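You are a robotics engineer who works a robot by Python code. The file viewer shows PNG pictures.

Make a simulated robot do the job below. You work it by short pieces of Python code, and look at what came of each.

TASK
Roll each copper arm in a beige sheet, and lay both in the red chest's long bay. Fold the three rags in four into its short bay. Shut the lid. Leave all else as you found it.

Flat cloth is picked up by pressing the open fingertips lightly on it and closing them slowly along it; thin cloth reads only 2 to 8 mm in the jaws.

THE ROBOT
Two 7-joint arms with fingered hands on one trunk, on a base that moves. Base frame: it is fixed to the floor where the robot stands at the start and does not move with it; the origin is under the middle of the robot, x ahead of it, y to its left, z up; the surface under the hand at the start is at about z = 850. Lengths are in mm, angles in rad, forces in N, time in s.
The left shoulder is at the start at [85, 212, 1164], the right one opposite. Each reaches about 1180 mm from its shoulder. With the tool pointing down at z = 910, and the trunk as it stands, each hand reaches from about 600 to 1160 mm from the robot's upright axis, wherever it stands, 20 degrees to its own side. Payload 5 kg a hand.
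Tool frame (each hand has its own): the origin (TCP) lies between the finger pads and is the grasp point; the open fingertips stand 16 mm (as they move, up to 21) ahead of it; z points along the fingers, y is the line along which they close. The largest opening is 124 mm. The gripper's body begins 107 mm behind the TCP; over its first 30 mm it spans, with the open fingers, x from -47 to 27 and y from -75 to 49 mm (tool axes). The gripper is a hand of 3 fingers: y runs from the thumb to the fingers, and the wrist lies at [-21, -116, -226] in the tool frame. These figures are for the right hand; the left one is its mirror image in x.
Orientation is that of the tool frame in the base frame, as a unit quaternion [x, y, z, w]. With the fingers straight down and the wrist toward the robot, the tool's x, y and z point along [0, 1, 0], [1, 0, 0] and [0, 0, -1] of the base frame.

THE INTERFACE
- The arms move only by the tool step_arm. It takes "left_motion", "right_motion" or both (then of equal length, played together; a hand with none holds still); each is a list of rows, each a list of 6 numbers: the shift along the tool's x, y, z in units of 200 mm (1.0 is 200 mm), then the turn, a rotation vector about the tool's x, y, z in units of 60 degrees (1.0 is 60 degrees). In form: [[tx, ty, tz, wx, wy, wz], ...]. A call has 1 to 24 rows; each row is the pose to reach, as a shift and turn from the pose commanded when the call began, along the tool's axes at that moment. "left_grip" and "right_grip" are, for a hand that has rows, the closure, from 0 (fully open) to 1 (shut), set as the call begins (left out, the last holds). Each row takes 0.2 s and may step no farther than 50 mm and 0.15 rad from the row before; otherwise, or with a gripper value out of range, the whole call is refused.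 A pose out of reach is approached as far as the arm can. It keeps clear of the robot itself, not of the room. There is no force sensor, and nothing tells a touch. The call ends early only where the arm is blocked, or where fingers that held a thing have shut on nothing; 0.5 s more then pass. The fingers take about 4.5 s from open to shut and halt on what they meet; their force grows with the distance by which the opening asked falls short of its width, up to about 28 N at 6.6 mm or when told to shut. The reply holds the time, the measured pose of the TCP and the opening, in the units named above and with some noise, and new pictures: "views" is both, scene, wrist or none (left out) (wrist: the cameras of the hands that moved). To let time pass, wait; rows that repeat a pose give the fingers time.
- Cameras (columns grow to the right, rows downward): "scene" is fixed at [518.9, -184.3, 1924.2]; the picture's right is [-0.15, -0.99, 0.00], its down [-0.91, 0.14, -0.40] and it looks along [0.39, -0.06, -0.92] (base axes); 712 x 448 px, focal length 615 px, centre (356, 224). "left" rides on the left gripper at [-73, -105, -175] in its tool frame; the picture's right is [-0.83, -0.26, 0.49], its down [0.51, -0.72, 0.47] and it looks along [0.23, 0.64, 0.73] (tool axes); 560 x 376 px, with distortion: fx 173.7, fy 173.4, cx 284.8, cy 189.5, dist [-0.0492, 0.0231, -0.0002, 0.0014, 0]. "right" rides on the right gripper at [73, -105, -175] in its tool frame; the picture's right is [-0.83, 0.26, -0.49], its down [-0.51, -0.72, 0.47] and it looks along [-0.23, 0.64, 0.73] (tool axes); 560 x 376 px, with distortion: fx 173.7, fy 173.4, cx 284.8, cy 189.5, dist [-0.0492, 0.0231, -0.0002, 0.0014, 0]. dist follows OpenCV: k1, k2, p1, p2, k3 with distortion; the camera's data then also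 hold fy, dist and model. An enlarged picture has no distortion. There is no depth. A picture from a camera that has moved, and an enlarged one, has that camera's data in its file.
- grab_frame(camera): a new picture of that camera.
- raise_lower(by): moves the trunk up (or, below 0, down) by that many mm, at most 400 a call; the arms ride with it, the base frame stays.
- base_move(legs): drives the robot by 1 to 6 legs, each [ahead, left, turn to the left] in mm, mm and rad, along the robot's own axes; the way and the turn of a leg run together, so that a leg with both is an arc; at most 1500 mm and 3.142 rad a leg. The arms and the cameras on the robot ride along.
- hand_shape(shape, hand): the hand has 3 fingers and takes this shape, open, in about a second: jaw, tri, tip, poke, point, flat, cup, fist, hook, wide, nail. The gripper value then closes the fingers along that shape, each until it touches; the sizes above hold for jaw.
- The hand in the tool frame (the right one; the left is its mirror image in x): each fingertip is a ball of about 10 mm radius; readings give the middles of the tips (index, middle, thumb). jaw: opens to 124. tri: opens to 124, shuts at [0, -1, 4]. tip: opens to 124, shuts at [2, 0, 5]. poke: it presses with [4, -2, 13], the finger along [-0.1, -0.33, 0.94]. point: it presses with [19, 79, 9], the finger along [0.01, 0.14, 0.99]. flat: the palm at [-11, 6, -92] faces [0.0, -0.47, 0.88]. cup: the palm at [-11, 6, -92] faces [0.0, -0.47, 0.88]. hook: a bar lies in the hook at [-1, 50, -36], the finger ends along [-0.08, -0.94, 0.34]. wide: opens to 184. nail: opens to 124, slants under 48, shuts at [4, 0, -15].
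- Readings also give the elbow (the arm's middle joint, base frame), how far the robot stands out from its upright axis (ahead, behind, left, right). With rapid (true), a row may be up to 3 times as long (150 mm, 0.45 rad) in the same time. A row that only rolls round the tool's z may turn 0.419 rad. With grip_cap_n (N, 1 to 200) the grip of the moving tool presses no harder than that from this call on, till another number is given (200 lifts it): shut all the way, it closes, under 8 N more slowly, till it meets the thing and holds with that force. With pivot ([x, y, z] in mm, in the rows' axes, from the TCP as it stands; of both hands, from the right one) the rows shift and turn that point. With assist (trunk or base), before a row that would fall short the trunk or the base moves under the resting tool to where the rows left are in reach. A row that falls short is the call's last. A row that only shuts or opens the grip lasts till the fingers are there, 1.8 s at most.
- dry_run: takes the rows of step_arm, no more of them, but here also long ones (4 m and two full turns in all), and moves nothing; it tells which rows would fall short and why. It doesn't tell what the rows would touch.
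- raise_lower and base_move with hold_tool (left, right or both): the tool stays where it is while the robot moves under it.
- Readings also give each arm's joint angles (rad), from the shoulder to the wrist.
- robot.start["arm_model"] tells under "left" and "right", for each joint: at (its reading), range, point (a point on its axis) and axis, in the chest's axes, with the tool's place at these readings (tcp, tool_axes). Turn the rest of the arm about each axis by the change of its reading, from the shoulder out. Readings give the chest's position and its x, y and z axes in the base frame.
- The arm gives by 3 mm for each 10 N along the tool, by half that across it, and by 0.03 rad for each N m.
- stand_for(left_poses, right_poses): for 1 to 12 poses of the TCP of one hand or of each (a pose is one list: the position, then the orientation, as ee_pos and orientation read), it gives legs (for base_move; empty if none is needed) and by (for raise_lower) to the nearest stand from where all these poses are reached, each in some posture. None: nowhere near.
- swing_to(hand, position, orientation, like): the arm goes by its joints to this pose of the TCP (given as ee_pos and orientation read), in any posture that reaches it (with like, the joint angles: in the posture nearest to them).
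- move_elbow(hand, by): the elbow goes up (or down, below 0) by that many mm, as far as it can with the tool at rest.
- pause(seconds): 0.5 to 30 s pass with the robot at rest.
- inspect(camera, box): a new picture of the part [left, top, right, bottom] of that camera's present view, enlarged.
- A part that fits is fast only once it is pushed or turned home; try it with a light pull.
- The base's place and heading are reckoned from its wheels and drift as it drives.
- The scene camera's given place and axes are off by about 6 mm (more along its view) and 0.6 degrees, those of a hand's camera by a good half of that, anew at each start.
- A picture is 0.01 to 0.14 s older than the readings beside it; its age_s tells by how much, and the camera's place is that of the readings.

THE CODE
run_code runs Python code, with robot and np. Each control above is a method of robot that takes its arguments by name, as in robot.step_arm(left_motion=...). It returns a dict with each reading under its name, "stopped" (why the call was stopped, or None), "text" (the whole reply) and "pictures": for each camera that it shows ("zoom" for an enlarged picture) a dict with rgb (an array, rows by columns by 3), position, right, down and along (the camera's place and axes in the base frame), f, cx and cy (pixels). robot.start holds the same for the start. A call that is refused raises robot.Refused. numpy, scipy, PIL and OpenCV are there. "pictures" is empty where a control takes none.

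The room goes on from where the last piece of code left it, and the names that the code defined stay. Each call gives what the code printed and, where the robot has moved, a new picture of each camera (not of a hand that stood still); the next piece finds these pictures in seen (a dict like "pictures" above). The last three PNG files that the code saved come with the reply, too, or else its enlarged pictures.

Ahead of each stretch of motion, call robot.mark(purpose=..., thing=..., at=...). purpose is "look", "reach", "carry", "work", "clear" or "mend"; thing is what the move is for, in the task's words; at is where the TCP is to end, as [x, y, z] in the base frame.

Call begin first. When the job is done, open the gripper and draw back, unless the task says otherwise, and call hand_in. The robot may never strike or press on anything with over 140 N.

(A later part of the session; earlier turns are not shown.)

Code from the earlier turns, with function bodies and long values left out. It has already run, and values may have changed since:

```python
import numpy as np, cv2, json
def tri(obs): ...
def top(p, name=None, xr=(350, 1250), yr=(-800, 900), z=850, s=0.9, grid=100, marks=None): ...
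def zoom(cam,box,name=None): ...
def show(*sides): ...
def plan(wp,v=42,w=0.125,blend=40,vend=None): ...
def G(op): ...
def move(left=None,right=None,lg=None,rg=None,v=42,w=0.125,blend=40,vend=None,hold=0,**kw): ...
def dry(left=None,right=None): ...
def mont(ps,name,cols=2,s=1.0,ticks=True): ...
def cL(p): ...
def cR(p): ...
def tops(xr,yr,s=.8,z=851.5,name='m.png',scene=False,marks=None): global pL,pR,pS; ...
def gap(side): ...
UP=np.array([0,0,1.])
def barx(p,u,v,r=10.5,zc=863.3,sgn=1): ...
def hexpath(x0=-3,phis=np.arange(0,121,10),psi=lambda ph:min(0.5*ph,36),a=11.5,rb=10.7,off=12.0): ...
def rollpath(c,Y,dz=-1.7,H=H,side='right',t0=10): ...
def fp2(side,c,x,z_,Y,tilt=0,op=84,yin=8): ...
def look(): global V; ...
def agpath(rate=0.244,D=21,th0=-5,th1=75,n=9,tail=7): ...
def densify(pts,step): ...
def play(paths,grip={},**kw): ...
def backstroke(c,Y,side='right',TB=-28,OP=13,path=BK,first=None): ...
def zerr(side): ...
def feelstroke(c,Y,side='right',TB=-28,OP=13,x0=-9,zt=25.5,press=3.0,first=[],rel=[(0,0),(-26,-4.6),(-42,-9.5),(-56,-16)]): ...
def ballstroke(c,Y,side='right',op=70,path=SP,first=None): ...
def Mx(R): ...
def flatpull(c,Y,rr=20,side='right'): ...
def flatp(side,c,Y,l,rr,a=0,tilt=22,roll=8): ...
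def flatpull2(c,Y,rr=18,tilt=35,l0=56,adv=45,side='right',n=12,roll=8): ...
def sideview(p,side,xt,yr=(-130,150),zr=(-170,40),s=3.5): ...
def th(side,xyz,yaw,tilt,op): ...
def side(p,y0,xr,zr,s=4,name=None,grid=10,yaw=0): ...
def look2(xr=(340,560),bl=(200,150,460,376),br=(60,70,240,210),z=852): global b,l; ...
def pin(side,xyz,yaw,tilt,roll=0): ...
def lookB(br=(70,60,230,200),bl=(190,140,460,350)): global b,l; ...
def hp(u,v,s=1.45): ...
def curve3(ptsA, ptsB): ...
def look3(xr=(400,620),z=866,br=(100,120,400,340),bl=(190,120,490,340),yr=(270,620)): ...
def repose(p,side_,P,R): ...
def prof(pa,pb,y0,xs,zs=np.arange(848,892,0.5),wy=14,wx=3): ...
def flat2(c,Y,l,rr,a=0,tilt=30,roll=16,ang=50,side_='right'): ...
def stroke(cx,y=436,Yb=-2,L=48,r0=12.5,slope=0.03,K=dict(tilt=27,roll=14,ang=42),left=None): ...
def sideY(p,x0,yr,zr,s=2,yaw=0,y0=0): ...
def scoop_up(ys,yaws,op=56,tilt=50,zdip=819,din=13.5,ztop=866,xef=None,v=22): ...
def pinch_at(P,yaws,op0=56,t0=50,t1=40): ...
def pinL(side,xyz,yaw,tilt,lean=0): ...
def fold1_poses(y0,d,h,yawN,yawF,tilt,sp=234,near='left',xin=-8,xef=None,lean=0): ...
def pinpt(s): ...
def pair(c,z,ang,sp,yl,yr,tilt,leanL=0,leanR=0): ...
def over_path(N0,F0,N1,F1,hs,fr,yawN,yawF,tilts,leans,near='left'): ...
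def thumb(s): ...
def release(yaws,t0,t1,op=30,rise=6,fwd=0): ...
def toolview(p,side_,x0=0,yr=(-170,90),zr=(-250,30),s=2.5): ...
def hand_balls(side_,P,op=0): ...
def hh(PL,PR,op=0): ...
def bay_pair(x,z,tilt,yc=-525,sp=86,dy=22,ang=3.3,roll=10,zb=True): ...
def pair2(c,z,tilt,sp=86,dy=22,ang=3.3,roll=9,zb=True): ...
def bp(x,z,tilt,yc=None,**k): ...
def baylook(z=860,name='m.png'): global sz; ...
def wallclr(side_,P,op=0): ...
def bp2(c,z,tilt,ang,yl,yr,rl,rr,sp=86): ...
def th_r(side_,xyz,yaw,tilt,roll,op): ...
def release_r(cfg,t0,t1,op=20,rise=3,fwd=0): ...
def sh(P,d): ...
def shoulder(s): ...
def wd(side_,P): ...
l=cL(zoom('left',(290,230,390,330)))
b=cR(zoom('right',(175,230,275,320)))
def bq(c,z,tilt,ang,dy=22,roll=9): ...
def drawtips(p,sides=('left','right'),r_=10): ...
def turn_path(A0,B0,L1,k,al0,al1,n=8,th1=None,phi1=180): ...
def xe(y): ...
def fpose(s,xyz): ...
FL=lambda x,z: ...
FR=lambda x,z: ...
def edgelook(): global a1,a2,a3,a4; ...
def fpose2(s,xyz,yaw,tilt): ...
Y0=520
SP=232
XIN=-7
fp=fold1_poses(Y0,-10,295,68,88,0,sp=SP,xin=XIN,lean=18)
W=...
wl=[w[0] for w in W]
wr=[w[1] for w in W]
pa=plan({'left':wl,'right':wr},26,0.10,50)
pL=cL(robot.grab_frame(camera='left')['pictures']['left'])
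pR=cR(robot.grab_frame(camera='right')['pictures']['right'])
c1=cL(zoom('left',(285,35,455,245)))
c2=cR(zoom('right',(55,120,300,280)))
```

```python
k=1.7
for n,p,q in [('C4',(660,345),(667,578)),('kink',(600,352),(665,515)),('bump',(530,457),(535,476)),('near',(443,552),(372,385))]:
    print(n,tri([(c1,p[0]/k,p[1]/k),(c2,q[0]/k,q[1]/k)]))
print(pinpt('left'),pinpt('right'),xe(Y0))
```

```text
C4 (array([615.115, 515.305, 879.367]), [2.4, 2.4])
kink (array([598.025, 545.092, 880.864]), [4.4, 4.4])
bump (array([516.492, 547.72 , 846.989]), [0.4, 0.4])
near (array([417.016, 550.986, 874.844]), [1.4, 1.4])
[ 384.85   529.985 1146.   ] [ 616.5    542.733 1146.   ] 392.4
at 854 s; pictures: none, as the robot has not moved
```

```python
seq=[(0,272,100),(14,252,102),(62,212,100),(135,152,96),(205,130,92)]
W=[fold1_poses(Y0,d,h,68,yf,0,sp=SP,xin=XIN,lean=18) for d,h,yf in seq]
wl=[w['left'] for w in W]; wr=[w['right'] for w in W]
print([hh(p,q,0) for p,q in zip(wl,wr)],[wd('left',p) for p in wl],[wd('right',p) for p in wr])
r=dry(wl,wr)
if 'every row' in r['text']:
    move(wl[:3],wr[:3],v=16,w=0.08,blend=20)
    show(); print(gap('left'),gap('right'))
    tops((340,700),(400,600),s=2.6,z=848)
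    lookB(br=(60,120,340,340),bl=(270,40,520,300))
```

```text
[52.0, 55.4, 52.0, 45.6, 40.2] [432, 433, 445, 478, 518] [775, 772, 749, 722, 702]
every row is in reach
left fingertips at the last pose, as now bent (base frame): [[410.0, 319.0, 976.0], [382.0, 320.0, 988.0], [396.0, 313.0, 983.0]]
right fingertips at the last pose, as now bent (base frame): [[619.0, 330.0, 981.0], [642.0, 331.0, 982.0], [631.0, 320.0, 982.0]]
left pos [ 392.   458.5 1067.1] ytr [66.8 -6.7 16.6] err [ 1.4  0.3 -1.1] open 0.0 tips [[403.8, 462.0, 1056.9], [375.6, 462.6, 1069.8], [389.2, 455.8, 1065.2]]
right pos [ 620.5  470.9 1067.3] ytr [99.8  0.2  0.1] err [ 0.1 -0.1 -1.2] open 0.0 tips [[610.9, 471.4, 1062.3], [633.6, 476.5, 1062.5], [625.3, 463.3, 1063.5]]
[17.9 15.8] [16.6 15.7]
at 857 s; pictures: scene, right, left, m.png, h.png
```

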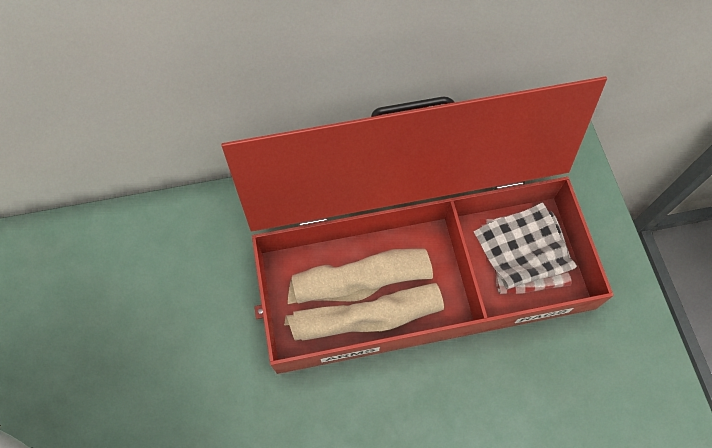

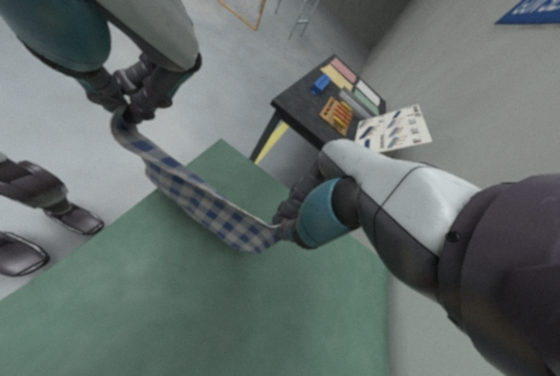

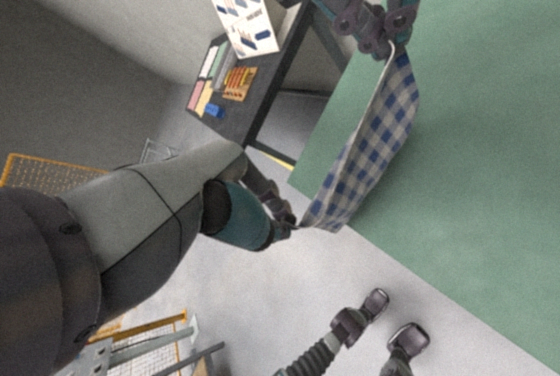

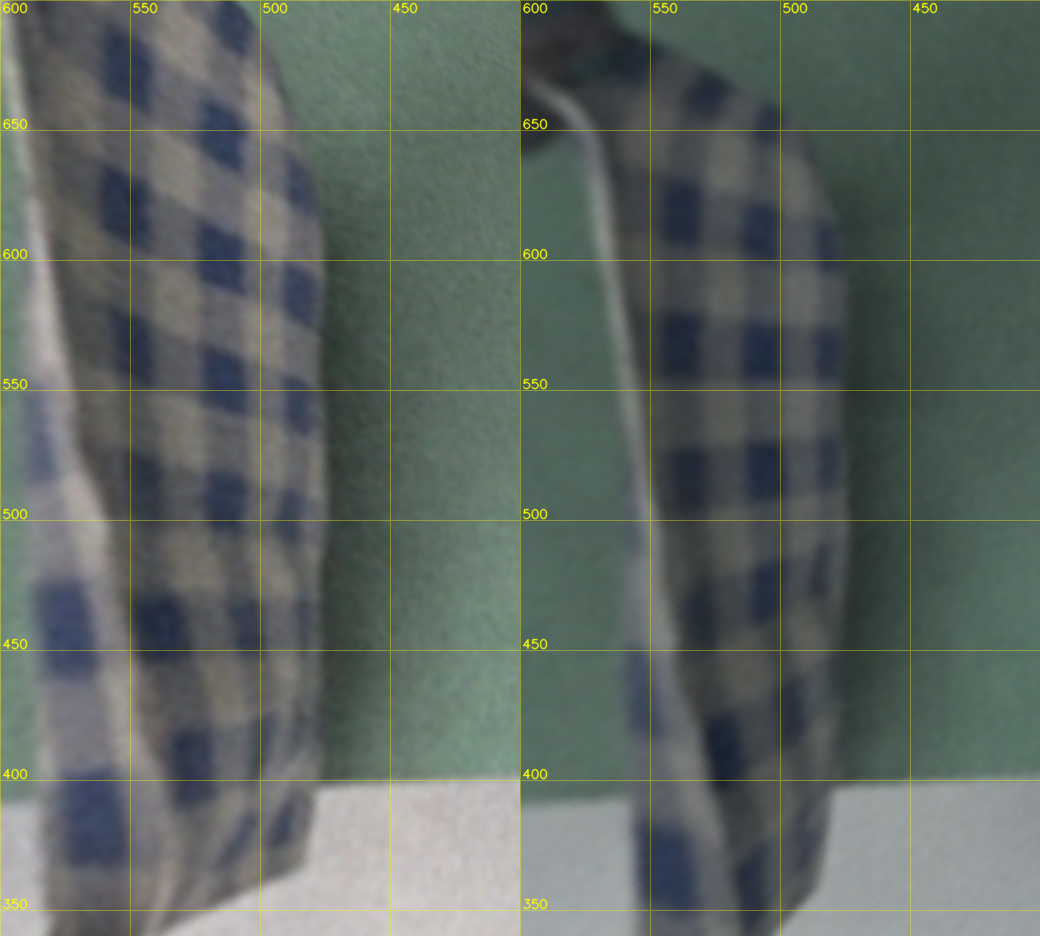

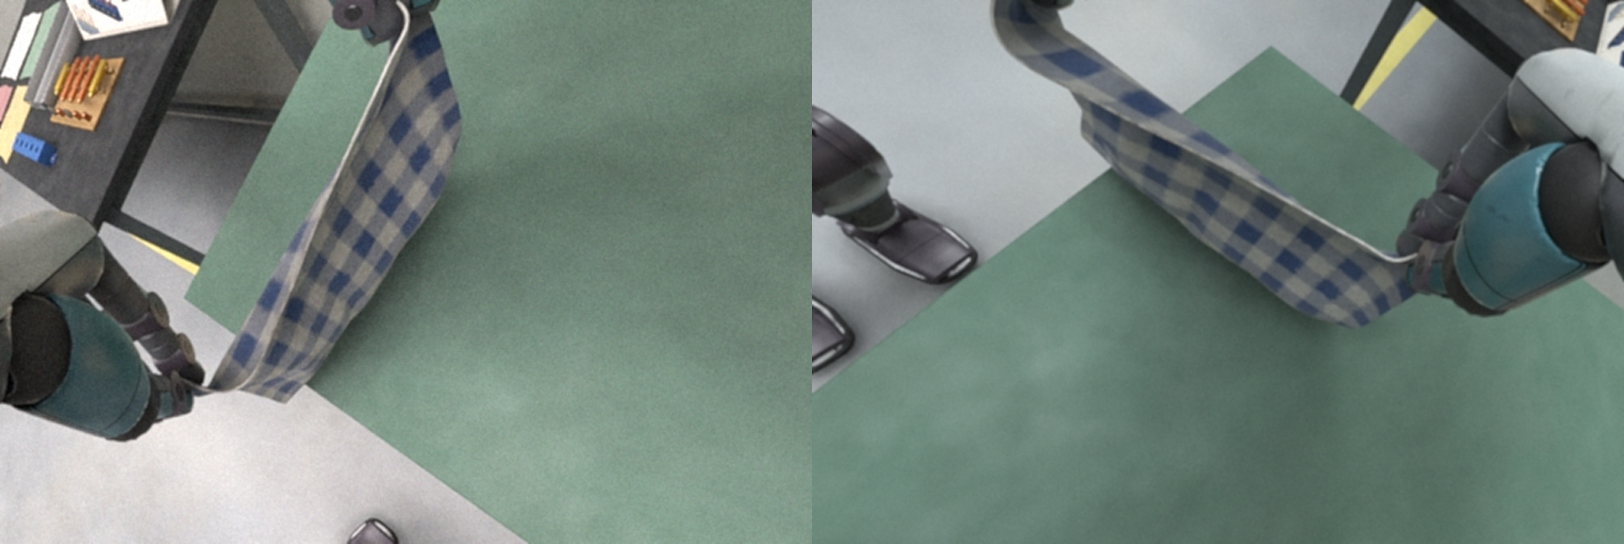

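```python
move(wl[3:],wr[3:],v=18,w=0.08,blend=20)
show(); print(gap('left'),gap('right'))
lookB(br=(60,60,340,300),bl=(240,30,480,280))
mont([top(l,None,xr=(340,700),yr=(380,600),z=846,s=2.6,grid=20),top(b,None,xr=(340,700),yr=(380,600),z=848,s=2.6,grid=20)],'m.png')
```

```text
left pos [399.3 315.6 985.5] ytr [66.8 -6.7 16.6] err [ 0.9  0.2 -0.7] open 0.0 tips [[411.1, 319.1, 975.3], [382.9, 319.7, 988.2], [396.5, 312.9, 983.6]]
right pos [628.6 327.7 985.8] ytr [92.1  0.1  0. ] err [ 0.3 -0.5 -0.7] open 0.0 tips [[619.2, 329.5, 980.7], [642.3, 331.5, 981.0], [632.3, 319.5, 982.0]]
[17.9 15.8] [16.6 15.7]
at 860 s; pictures: scene, right, left, h.png, m.png
```

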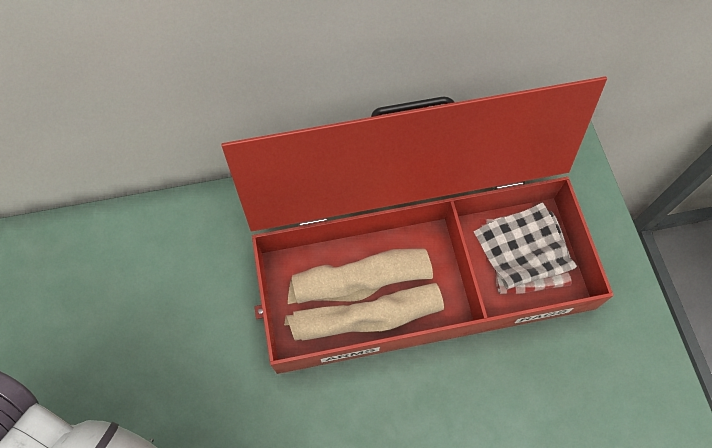

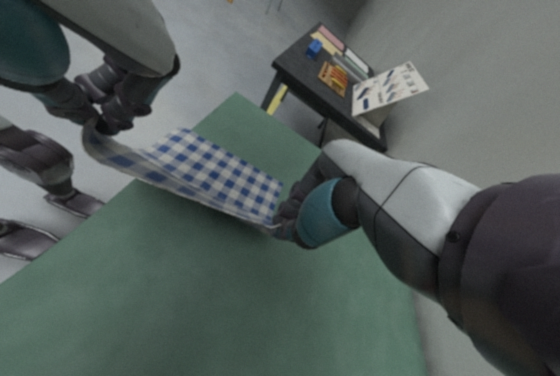

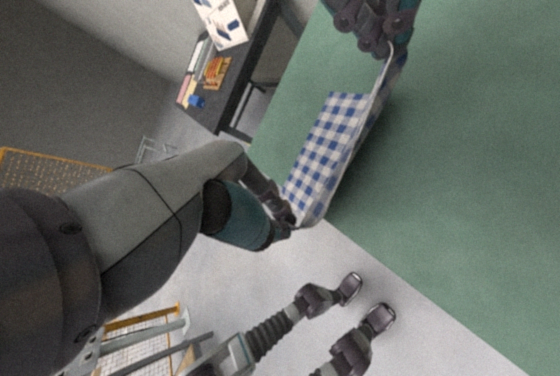

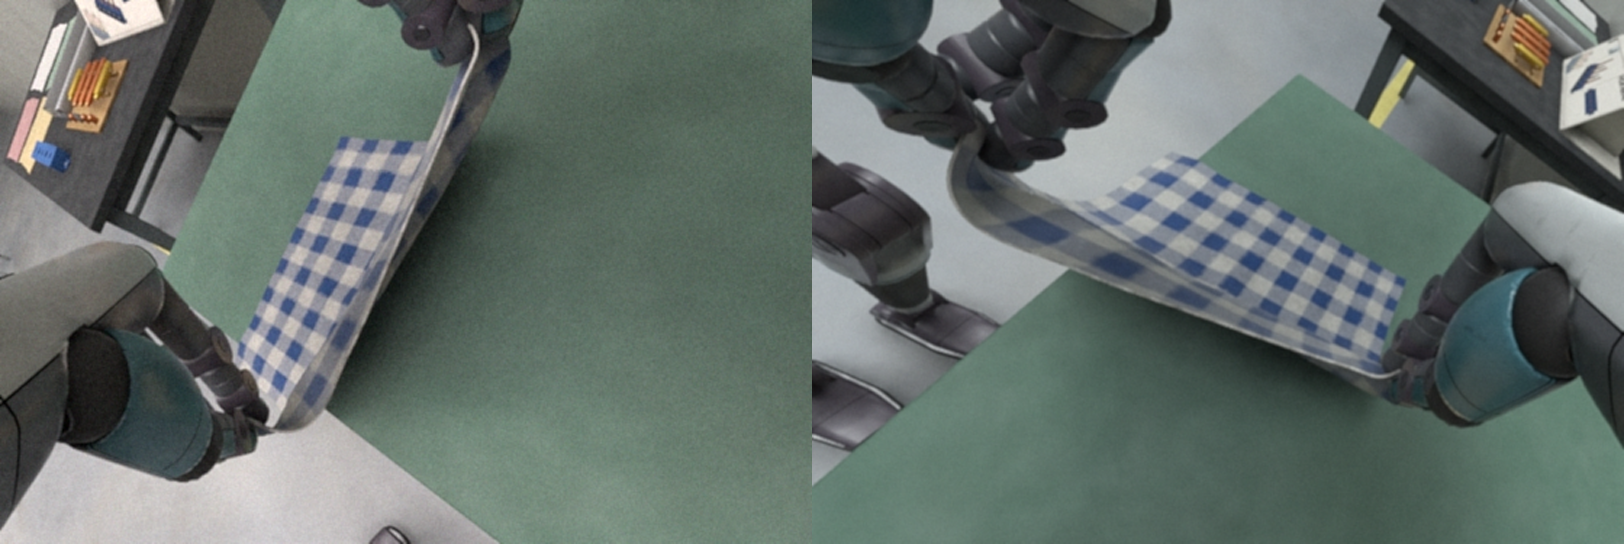

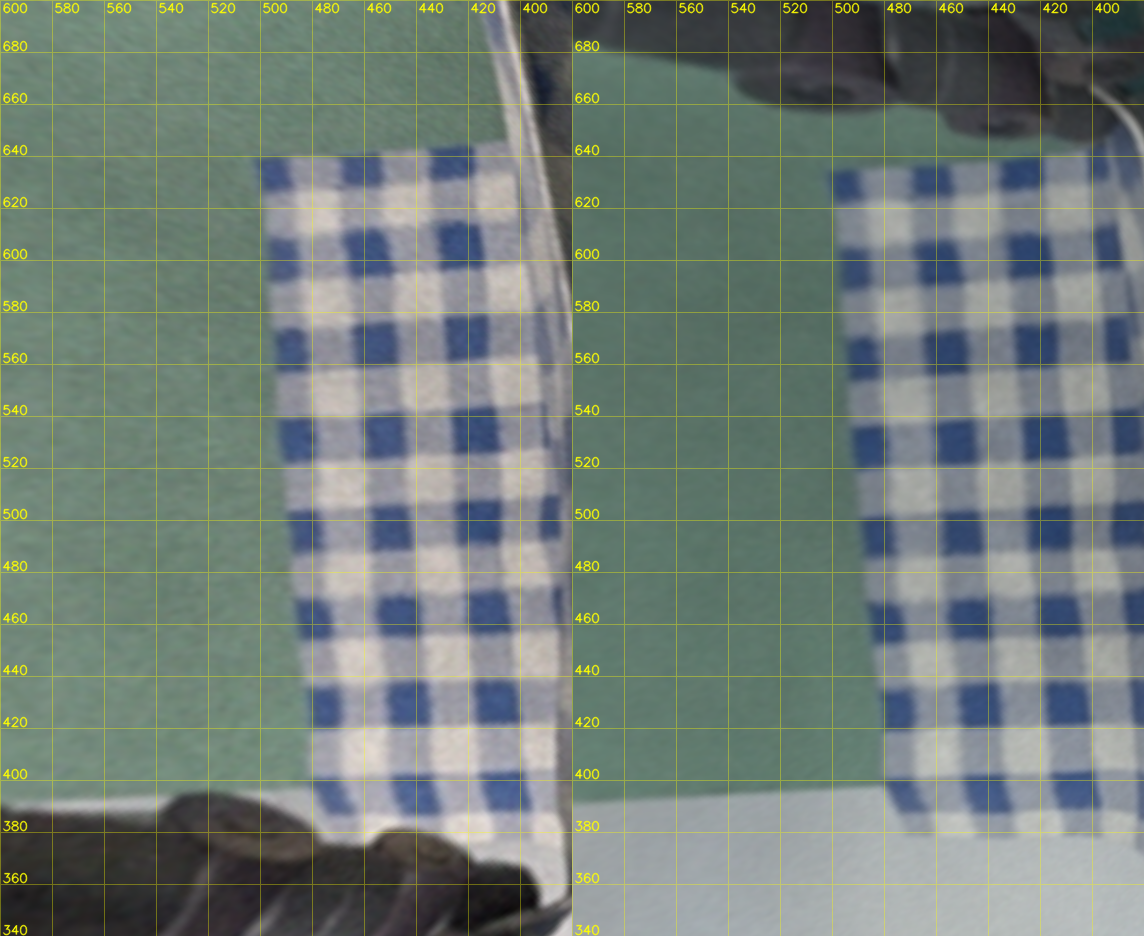

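```python
XIN=-1
w=fold1_poses(Y0,230,128,68,90,0,sp=SP,xin=XIN,lean=18)
w['left']=sh(w['left'],(0,2,0)); w['right']=sh(w['right'],(0,-2,0))
move([w['left']],[w['right']],v=10)
show(); print(gap('left'),gap('right'))
lookB(br=(60,60,340,300),bl=(240,30,480,280))
mont([top(l,None,xr=(340,680),yr=(360,540),z=846,s=3,grid=20),top(b,None,xr=(340,680),yr=(360,540),z=848,s=3,grid=20)],'m.png')
```

```text
left pos [405.9 292.6 983.9] ytr [66.8 -6.7 16.6] err [ 0.1  0.1 -0.3] open 0.0 tips [[417.7, 296.1, 973.7], [389.5, 296.7, 986.6], [403.1, 289.9, 982.0]]
right pos [636.  301.1 983.9] ytr [89.9  0.1  0.1] err [ 0.3 -0.1 -0.6] open 0.0 tips [[626.7, 303.3, 978.9], [649.9, 304.4, 979.1], [639.4, 292.7, 980.1]]
[17.9 15.8] [16.6 15.7]
at 862 s; pictures: scene, right, left, h.png, m.png
```

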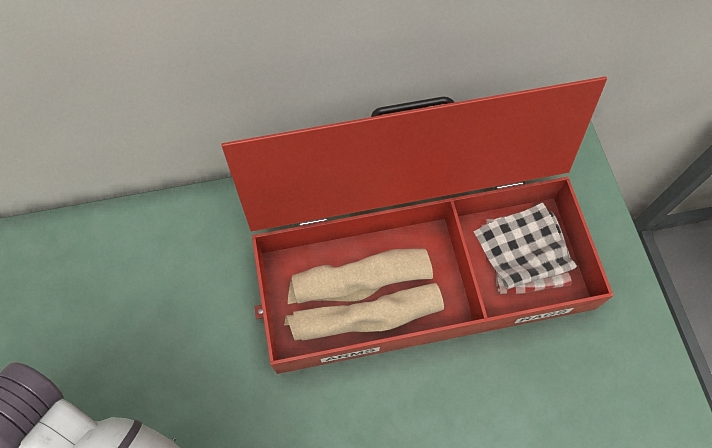

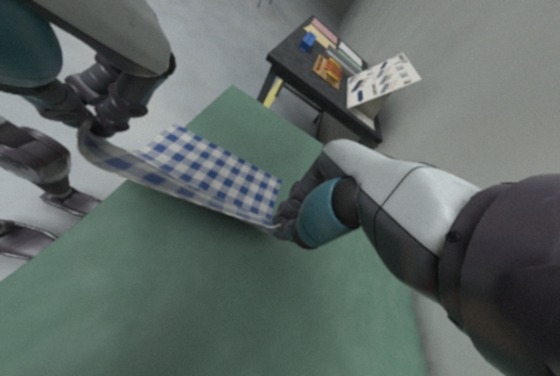

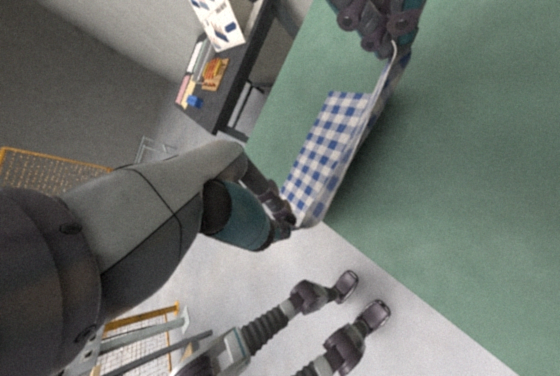

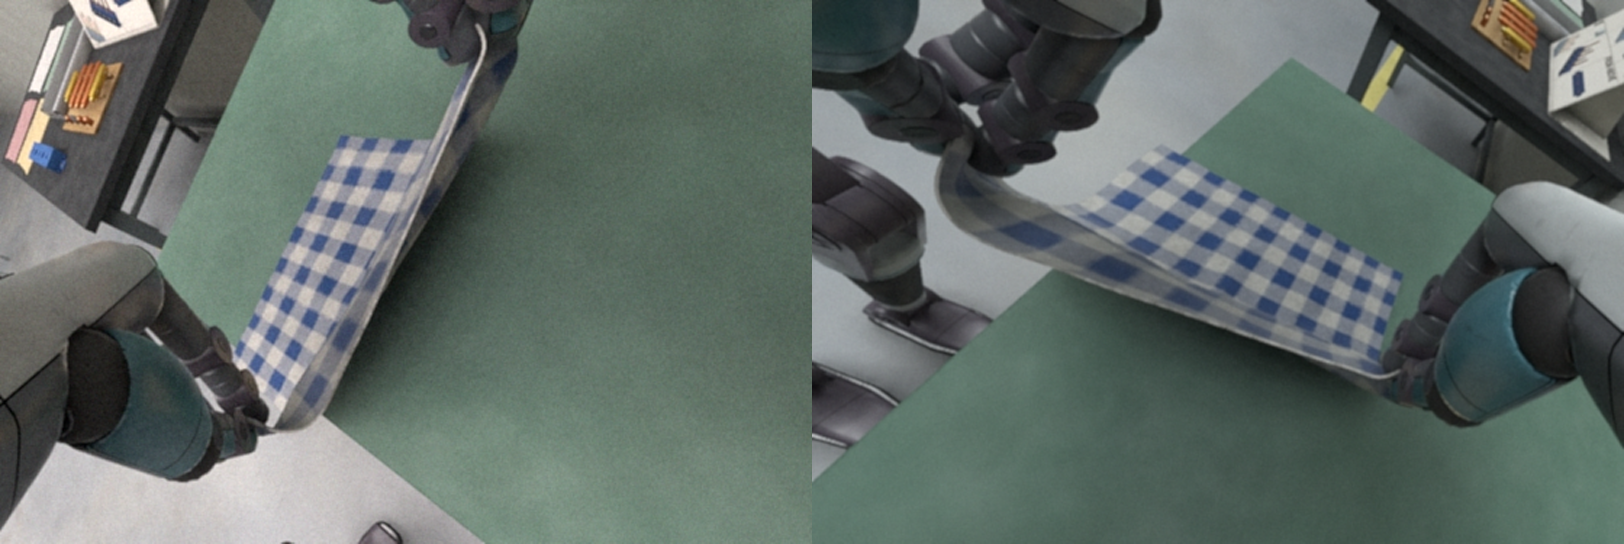

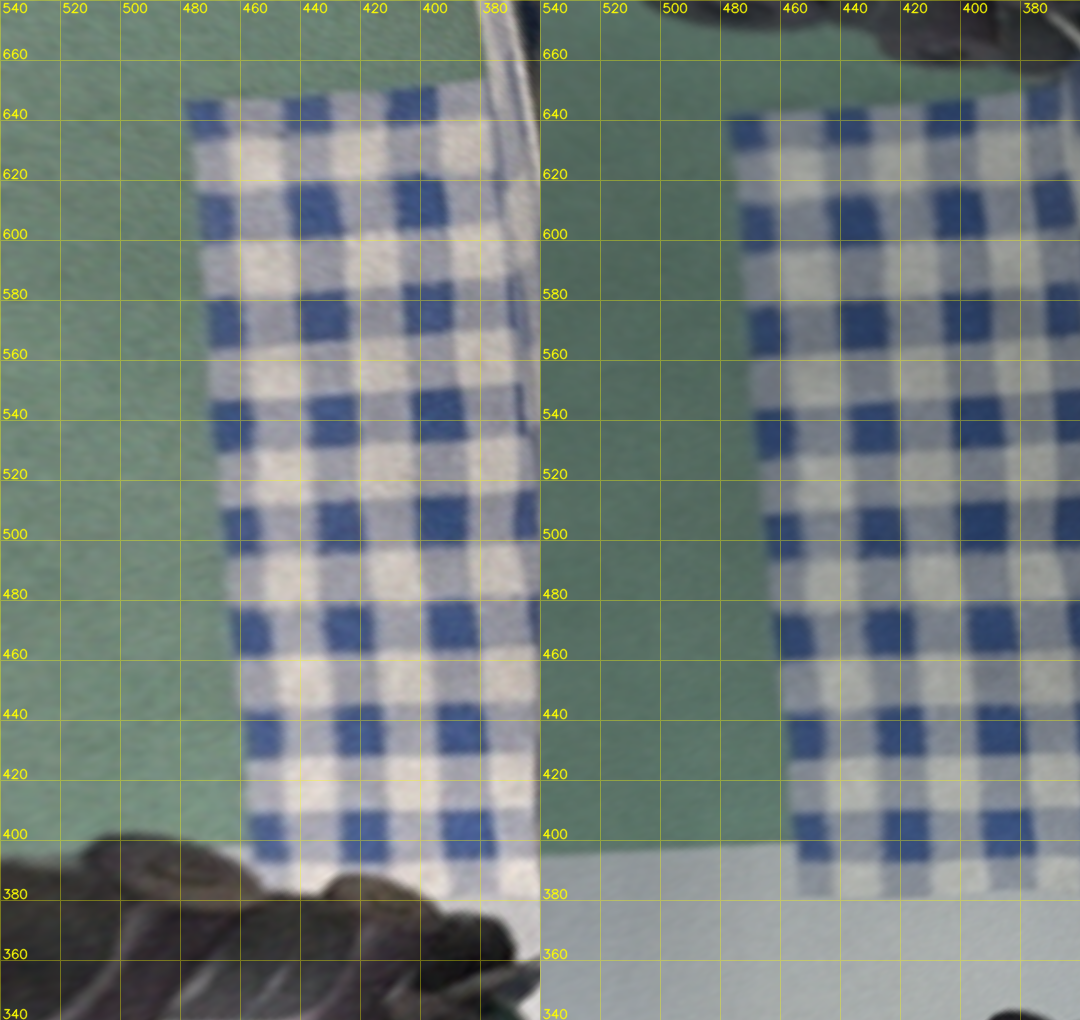

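```python
N0=pinpt('left'); F0=pinpt('right')
N1=np.array([398,427.]); F1=np.array([627.5,449.])
tot=N1[1]-N0[1]; print(N0,F0,tot)
wp=over_path(N0,F0,N1,F1,hs=[104,88,66,40,17],fr=[0.10,0.36,0.62,0.84,1.0],yawN=70,yawF=90,tilts=[0,-3,-6,-9,-12],leans=[16,13,9,5,2])
print([hh(p,q,0) for p,q in zip(wp['left'],wp['right'])],[wd('left',p) for p in wp['left']],[wd('right',p) for p in wp['right']])
r=dry(wp['left'],wp['right'])
if 'every row' in r['text']:
    move(wp['left'],wp['right'],v=15,w=0.06,blend=20)
    show(); print(gap('left'),gap('right'),zerr('left'),zerr('right'))
    lookB(br=(60,90,340,340),bl=(240,30,500,300))
    mont([top(l,None,xr=(340,680),yr=(300,520),z=851,s=3,grid=20),top(b,None,xr=(340,680),yr=(300,520),z=851,s=3,grid=20)],'m.png')
```

```text
[404.039 292.348 979.   ] [635.688 301.096 979.   ] 134.6524924136237
[37.8, 42.1, 50.1, 59.1, 65.6] [529, 500, 473, 452, 442] [705, 716, 732, 750, 768]
every row is in reach
left fingertips at the last pose, as now bent (base frame): [[412.0, 431.0, 864.0], [382.0, 432.0, 871.0], [397.0, 425.0, 870.0]]
right fingertips at the last pose, as now bent (base frame): [[619.0, 451.0, 869.0], [642.0, 452.0, 869.0], [630.0, 441.0, 872.0]]
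left pos [399.5 428.5 873.4] ytr [ 70.  -12.8   2. ] err [0.9 0.3 0.1] open 0.0 tips [[411.2, 430.1, 865.2], [382.7, 431.5, 872.1], [397.3, 425.3, 871.6]]
right pos [627.3 450.4 874.8] ytr [ 90.  -12.1  -0.1] err [-0.2  0.1 -0. ] open 0.0 tips [[618.2, 452.4, 869.7], [641.9, 452.6, 869.8], [630.7, 441.4, 872.9]]
[16.  15.8] [17.  16.1] 0.07047995868401813 -0.04803748000574615
at 865 s; pictures: scene, right, left, h.png, m.png
```

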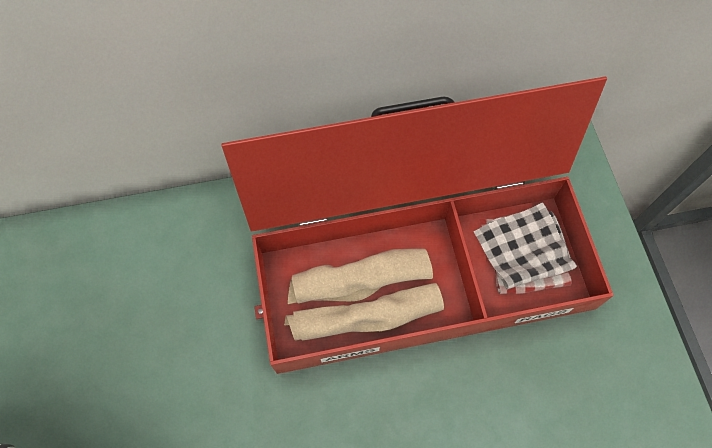

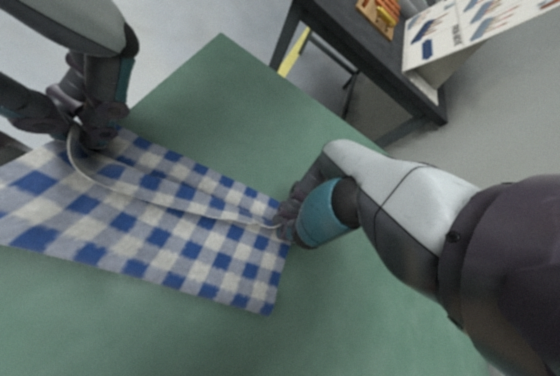

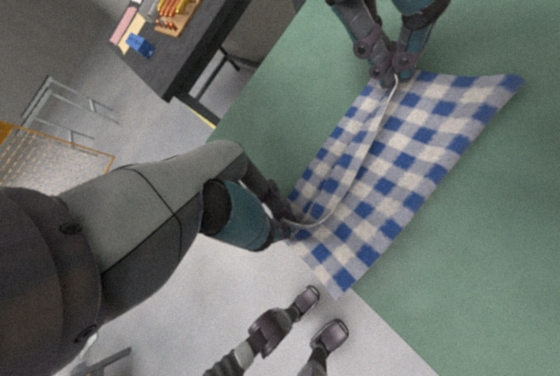

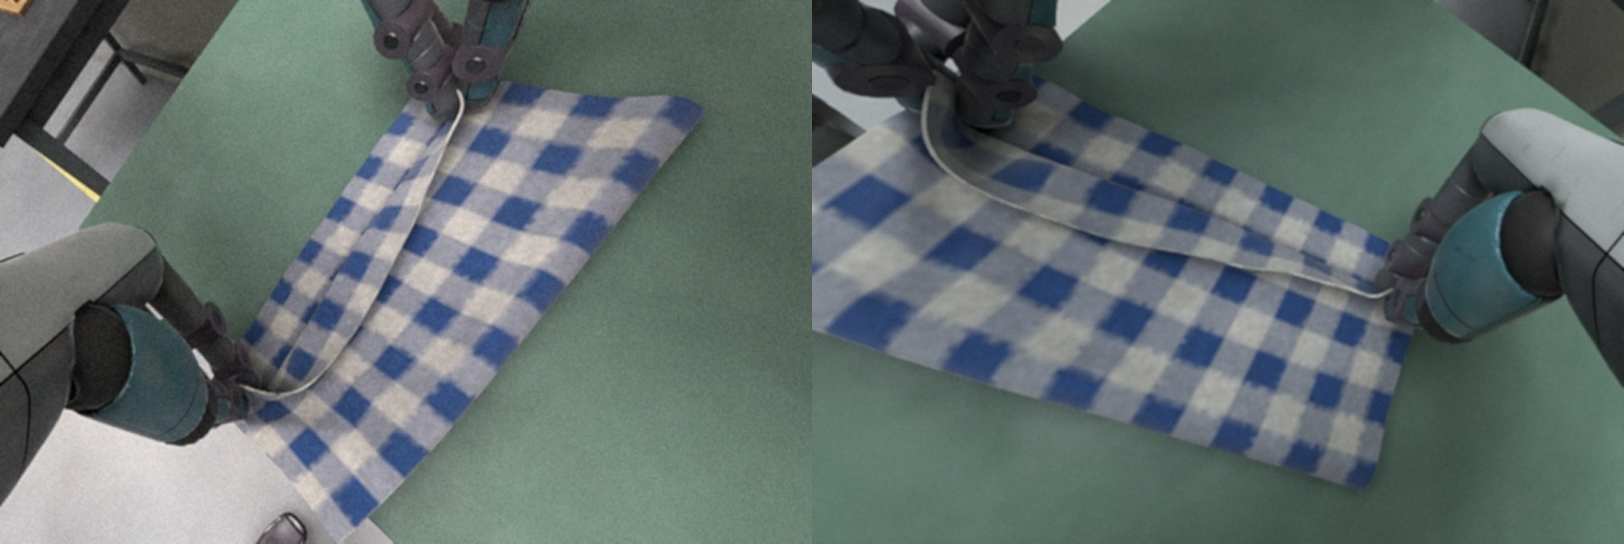

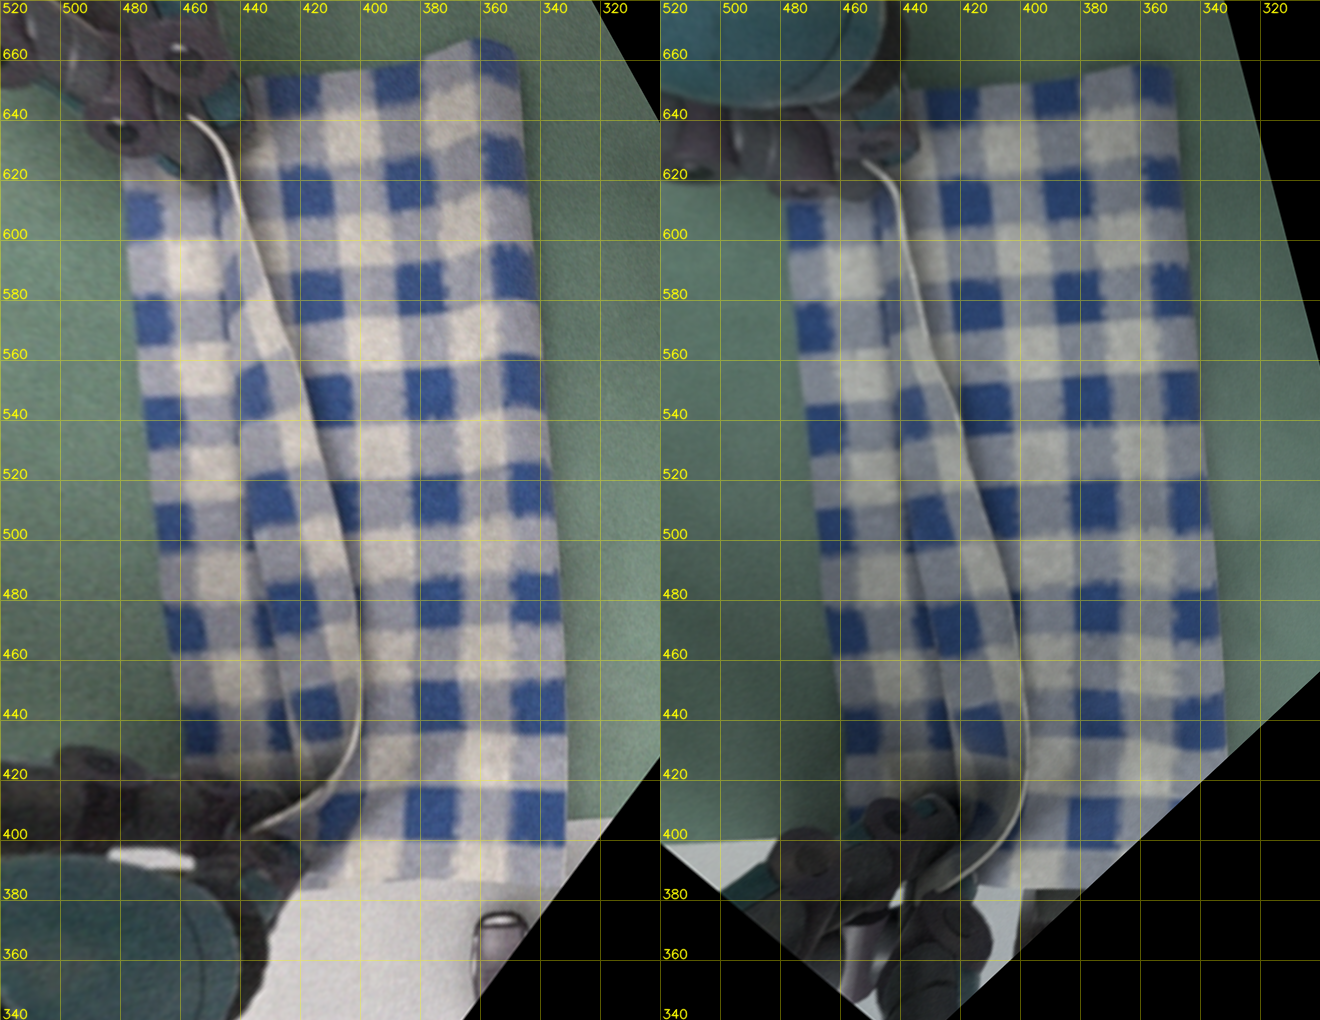

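```python
N=pinpt('left'); F=pinpt('right'); print(N,F)
wl=[pinL('left',N+[-0.5,1,0.5],84,-23,1),pinL('left',N+[-1,2,1],98,-34,0)]
wr=[pinL('right',F+[0,3,0.5],88,-23,0),pinL('right',F+[0,7,1],86,-34,0)]
print([hh(p,q,0) for p,q in zip(wl,wr)],[wd('left',p) for p in wl],[wd('right',p) for p in wr])
for s,P in (('left',wl[-1]),('right',wr[-1])):
    B,rad=hand_balls(s,P,0); print(s,np.sort(B[:,2]-rad)[:4].round(1))
r=dry(wl,wr)
```

```text
[398. 427. 868.] [627.5 449.  869.5]
[44.4, 47.8] [444, 431] [790, 819]
left [853.5 853.7 856.5 856.7]
right [855.  855.2 858.  858.1]
every row is in reach
left fingertips at the last pose, as now bent (base frame): [[408.0, 436.0, 864.0], [381.0, 427.0, 872.0], [397.0, 428.0, 872.0]]
right fingertips at the last pose, as now bent (base frame): [[619.0, 459.0, 868.0], [642.0, 458.0, 868.0], [629.0, 450.0, 875.0]]
at 866 s; pictures: scene
```

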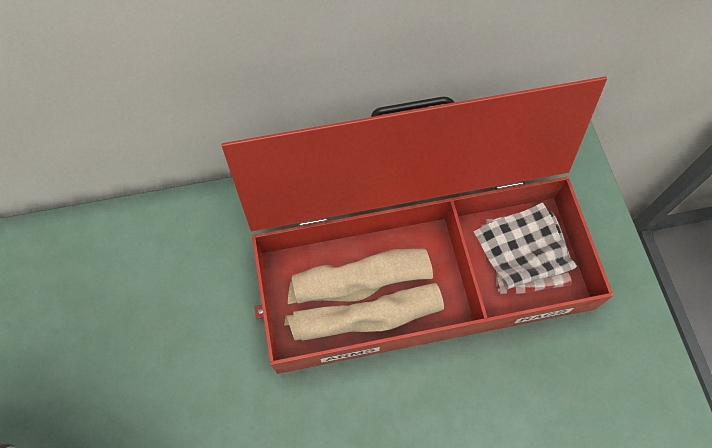

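```python
wl=[pinL('left',N+[-0.5,0,1],84,-23,1),pinL('left',N+[0,-0.5,2.5],98,-34,0)]
wr=[pinL('right',F+[0,3,0.5],88,-23,0),pinL('right',F+[0,6,1.5],86,-34,0)]
move(wl,wr,v=10,w=0.09,blend=20)
show(); print(gap('left'),gap('right'),zerr('left'),zerr('right'))
lookB(br=(60,90,340,376),bl=(240,30,520,330))
mont([top(l,None,xr=(340,680),yr=(300,520),z=851,s=3,grid=20),top(b,None,xr=(340,680),yr=(300,520),z=851,s=3,grid=20)],'m.png')
```

```text
left pos [398.1 430.6 874.6] ytr [ 97.8 -34.    0.1] err [ 0.5  0.9 -0.4] open 0.0 tips [[408.4, 434.3, 865.3], [381.9, 425.0, 873.9], [397.7, 426.3, 874.3]]
right pos [627.5 458.3 874.6] ytr [ 86.2 -34.   -0. ] err [-0.2  0.1 -0.9] open 0.0 tips [[618.4, 458.9, 869.1], [642.0, 457.5, 869.1], [630.3, 449.1, 876.1]]
[16.  15.8] [17.  16.1] -0.3776431986348143 -0.8776431986348143
at 868 s; pictures: scene, right, left, h.png, m.png
```

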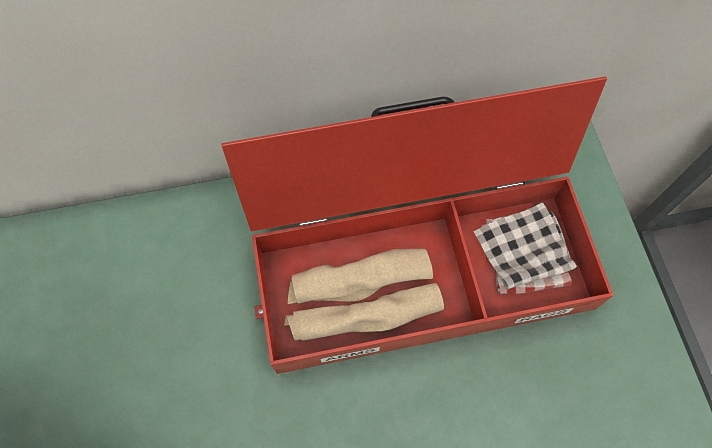

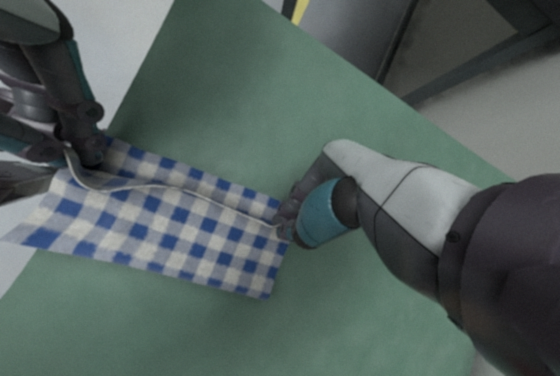

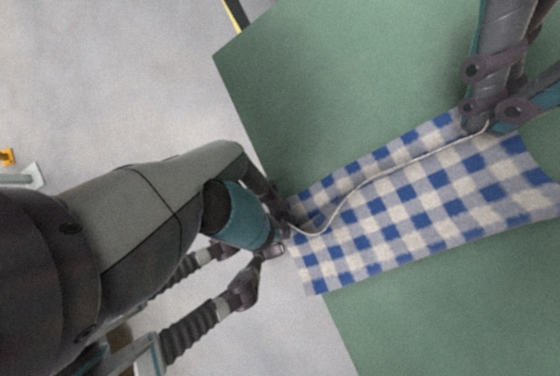

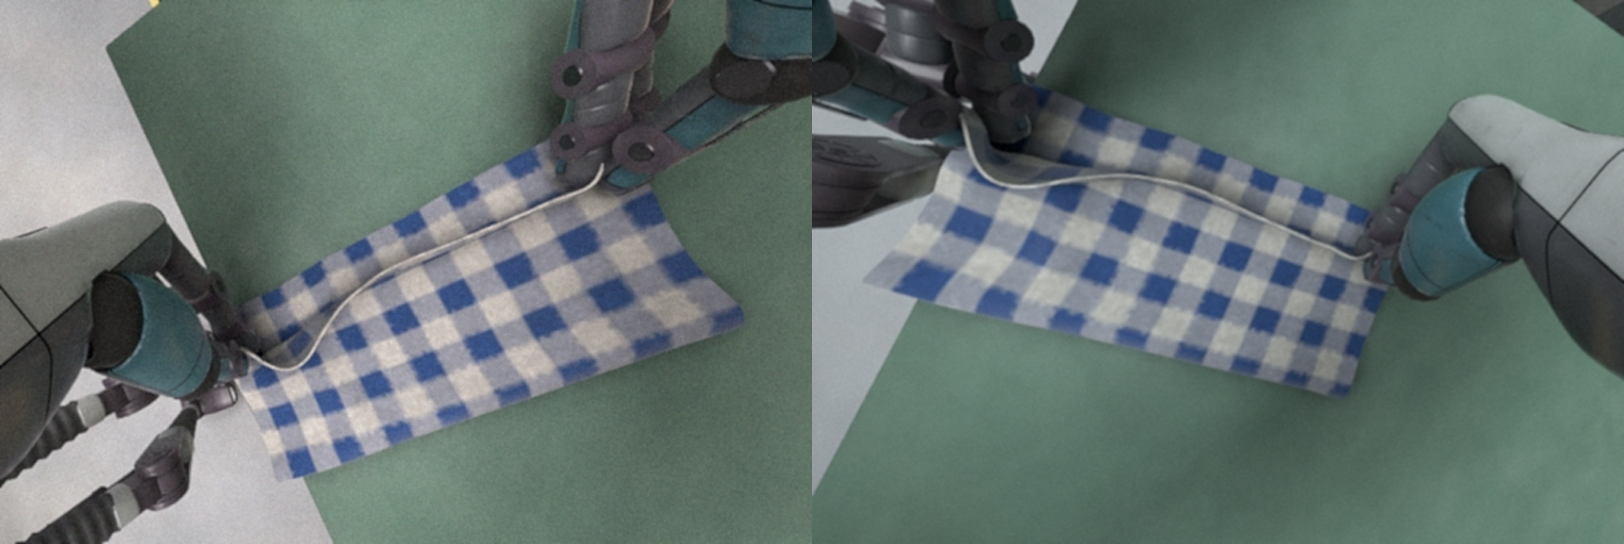

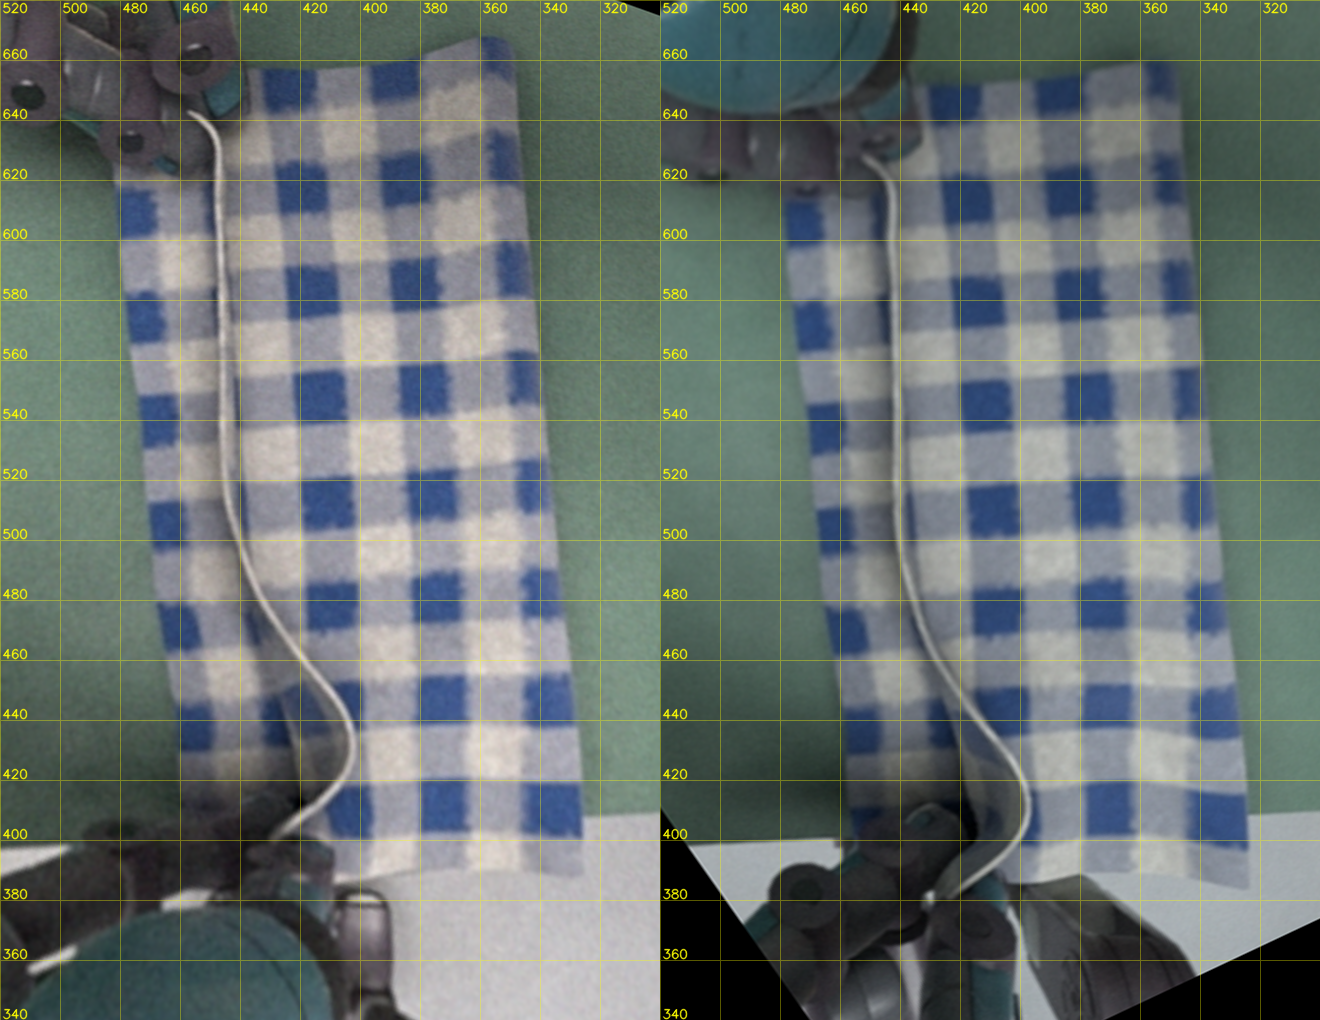

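```python
cfg={'left':98,'right':86}
pa={}
n=9
for s,yw in cfg.items():
    T=thumb(s); f=np.array([np.cos(np.radians(yw)),np.sin(np.radians(yw)),0]); pa[s]=[]
    for k in range(n):
        op=min(52,27.5*0.2*(k+0.6)); t=-34+14*(k+1)/n
        rise=op*np.sin(np.radians(-t))+20.4*(np.sin(np.radians(-t))-np.sin(np.radians(34)))+1.0+max(0,k-5)*4
        pa[s].append(th(s,T+UP*rise+f*(0.7*(k+1)),yw,t,op))
    print(s,[round(float((P[0]+P[1]@np.array([0,min(52,27.5*0.2*(k+0.6))/2+10,5]))[2]),1) for k,P in enumerate(pa[s])])
for s,yw in cfg.items():
    P=pa[s][-1]; pa[s]+=[sh(P,(0,3,10)),sh(P,(0,5,24))]
robot.mark(purpose='clear',thing='blue rag',at=[398,455,920])
play(pa,{'left':G(52),'right':G(52)})
show()
lookB(br=(60,90,340,376),bl=(240,30,520,330))
mont([top(l,None,xr=(340,680),yr=(300,520),z=852,s=3,grid=20),top(b,None,xr=(340,680),yr=(300,520),z=852,s=3,grid=20)],'m.png')
```

```text
left [866.0, 865.8, 865.7, 865.5, 865.3, 865.1, 869.0, 872.8, 876.6]
right [866.5, 866.3, 866.2, 866.0, 865.8, 865.6, 869.5, 873.3, 877.1]
left pos [395.3 465.2 915.7] ytr [ 97.5 -20.3  -0.1] err [ 2.1  2.  -1.9] open 52.4 tips [[399.0, 496.9, 897.5], [375.9, 493.7, 897.4], [401.2, 429.4, 926.6]]
right pos [629.9 492.5 917. ] ytr [ 86.  -20.    0.1] err [ 0.5  0.5 -1.1] open 52.7 tips [[624.0, 524.6, 899.2], [646.5, 523.3, 899.3], [628.6, 456.8, 926.5]]
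at 871 s; pictures: scene, right, left, h.png, m.png
```

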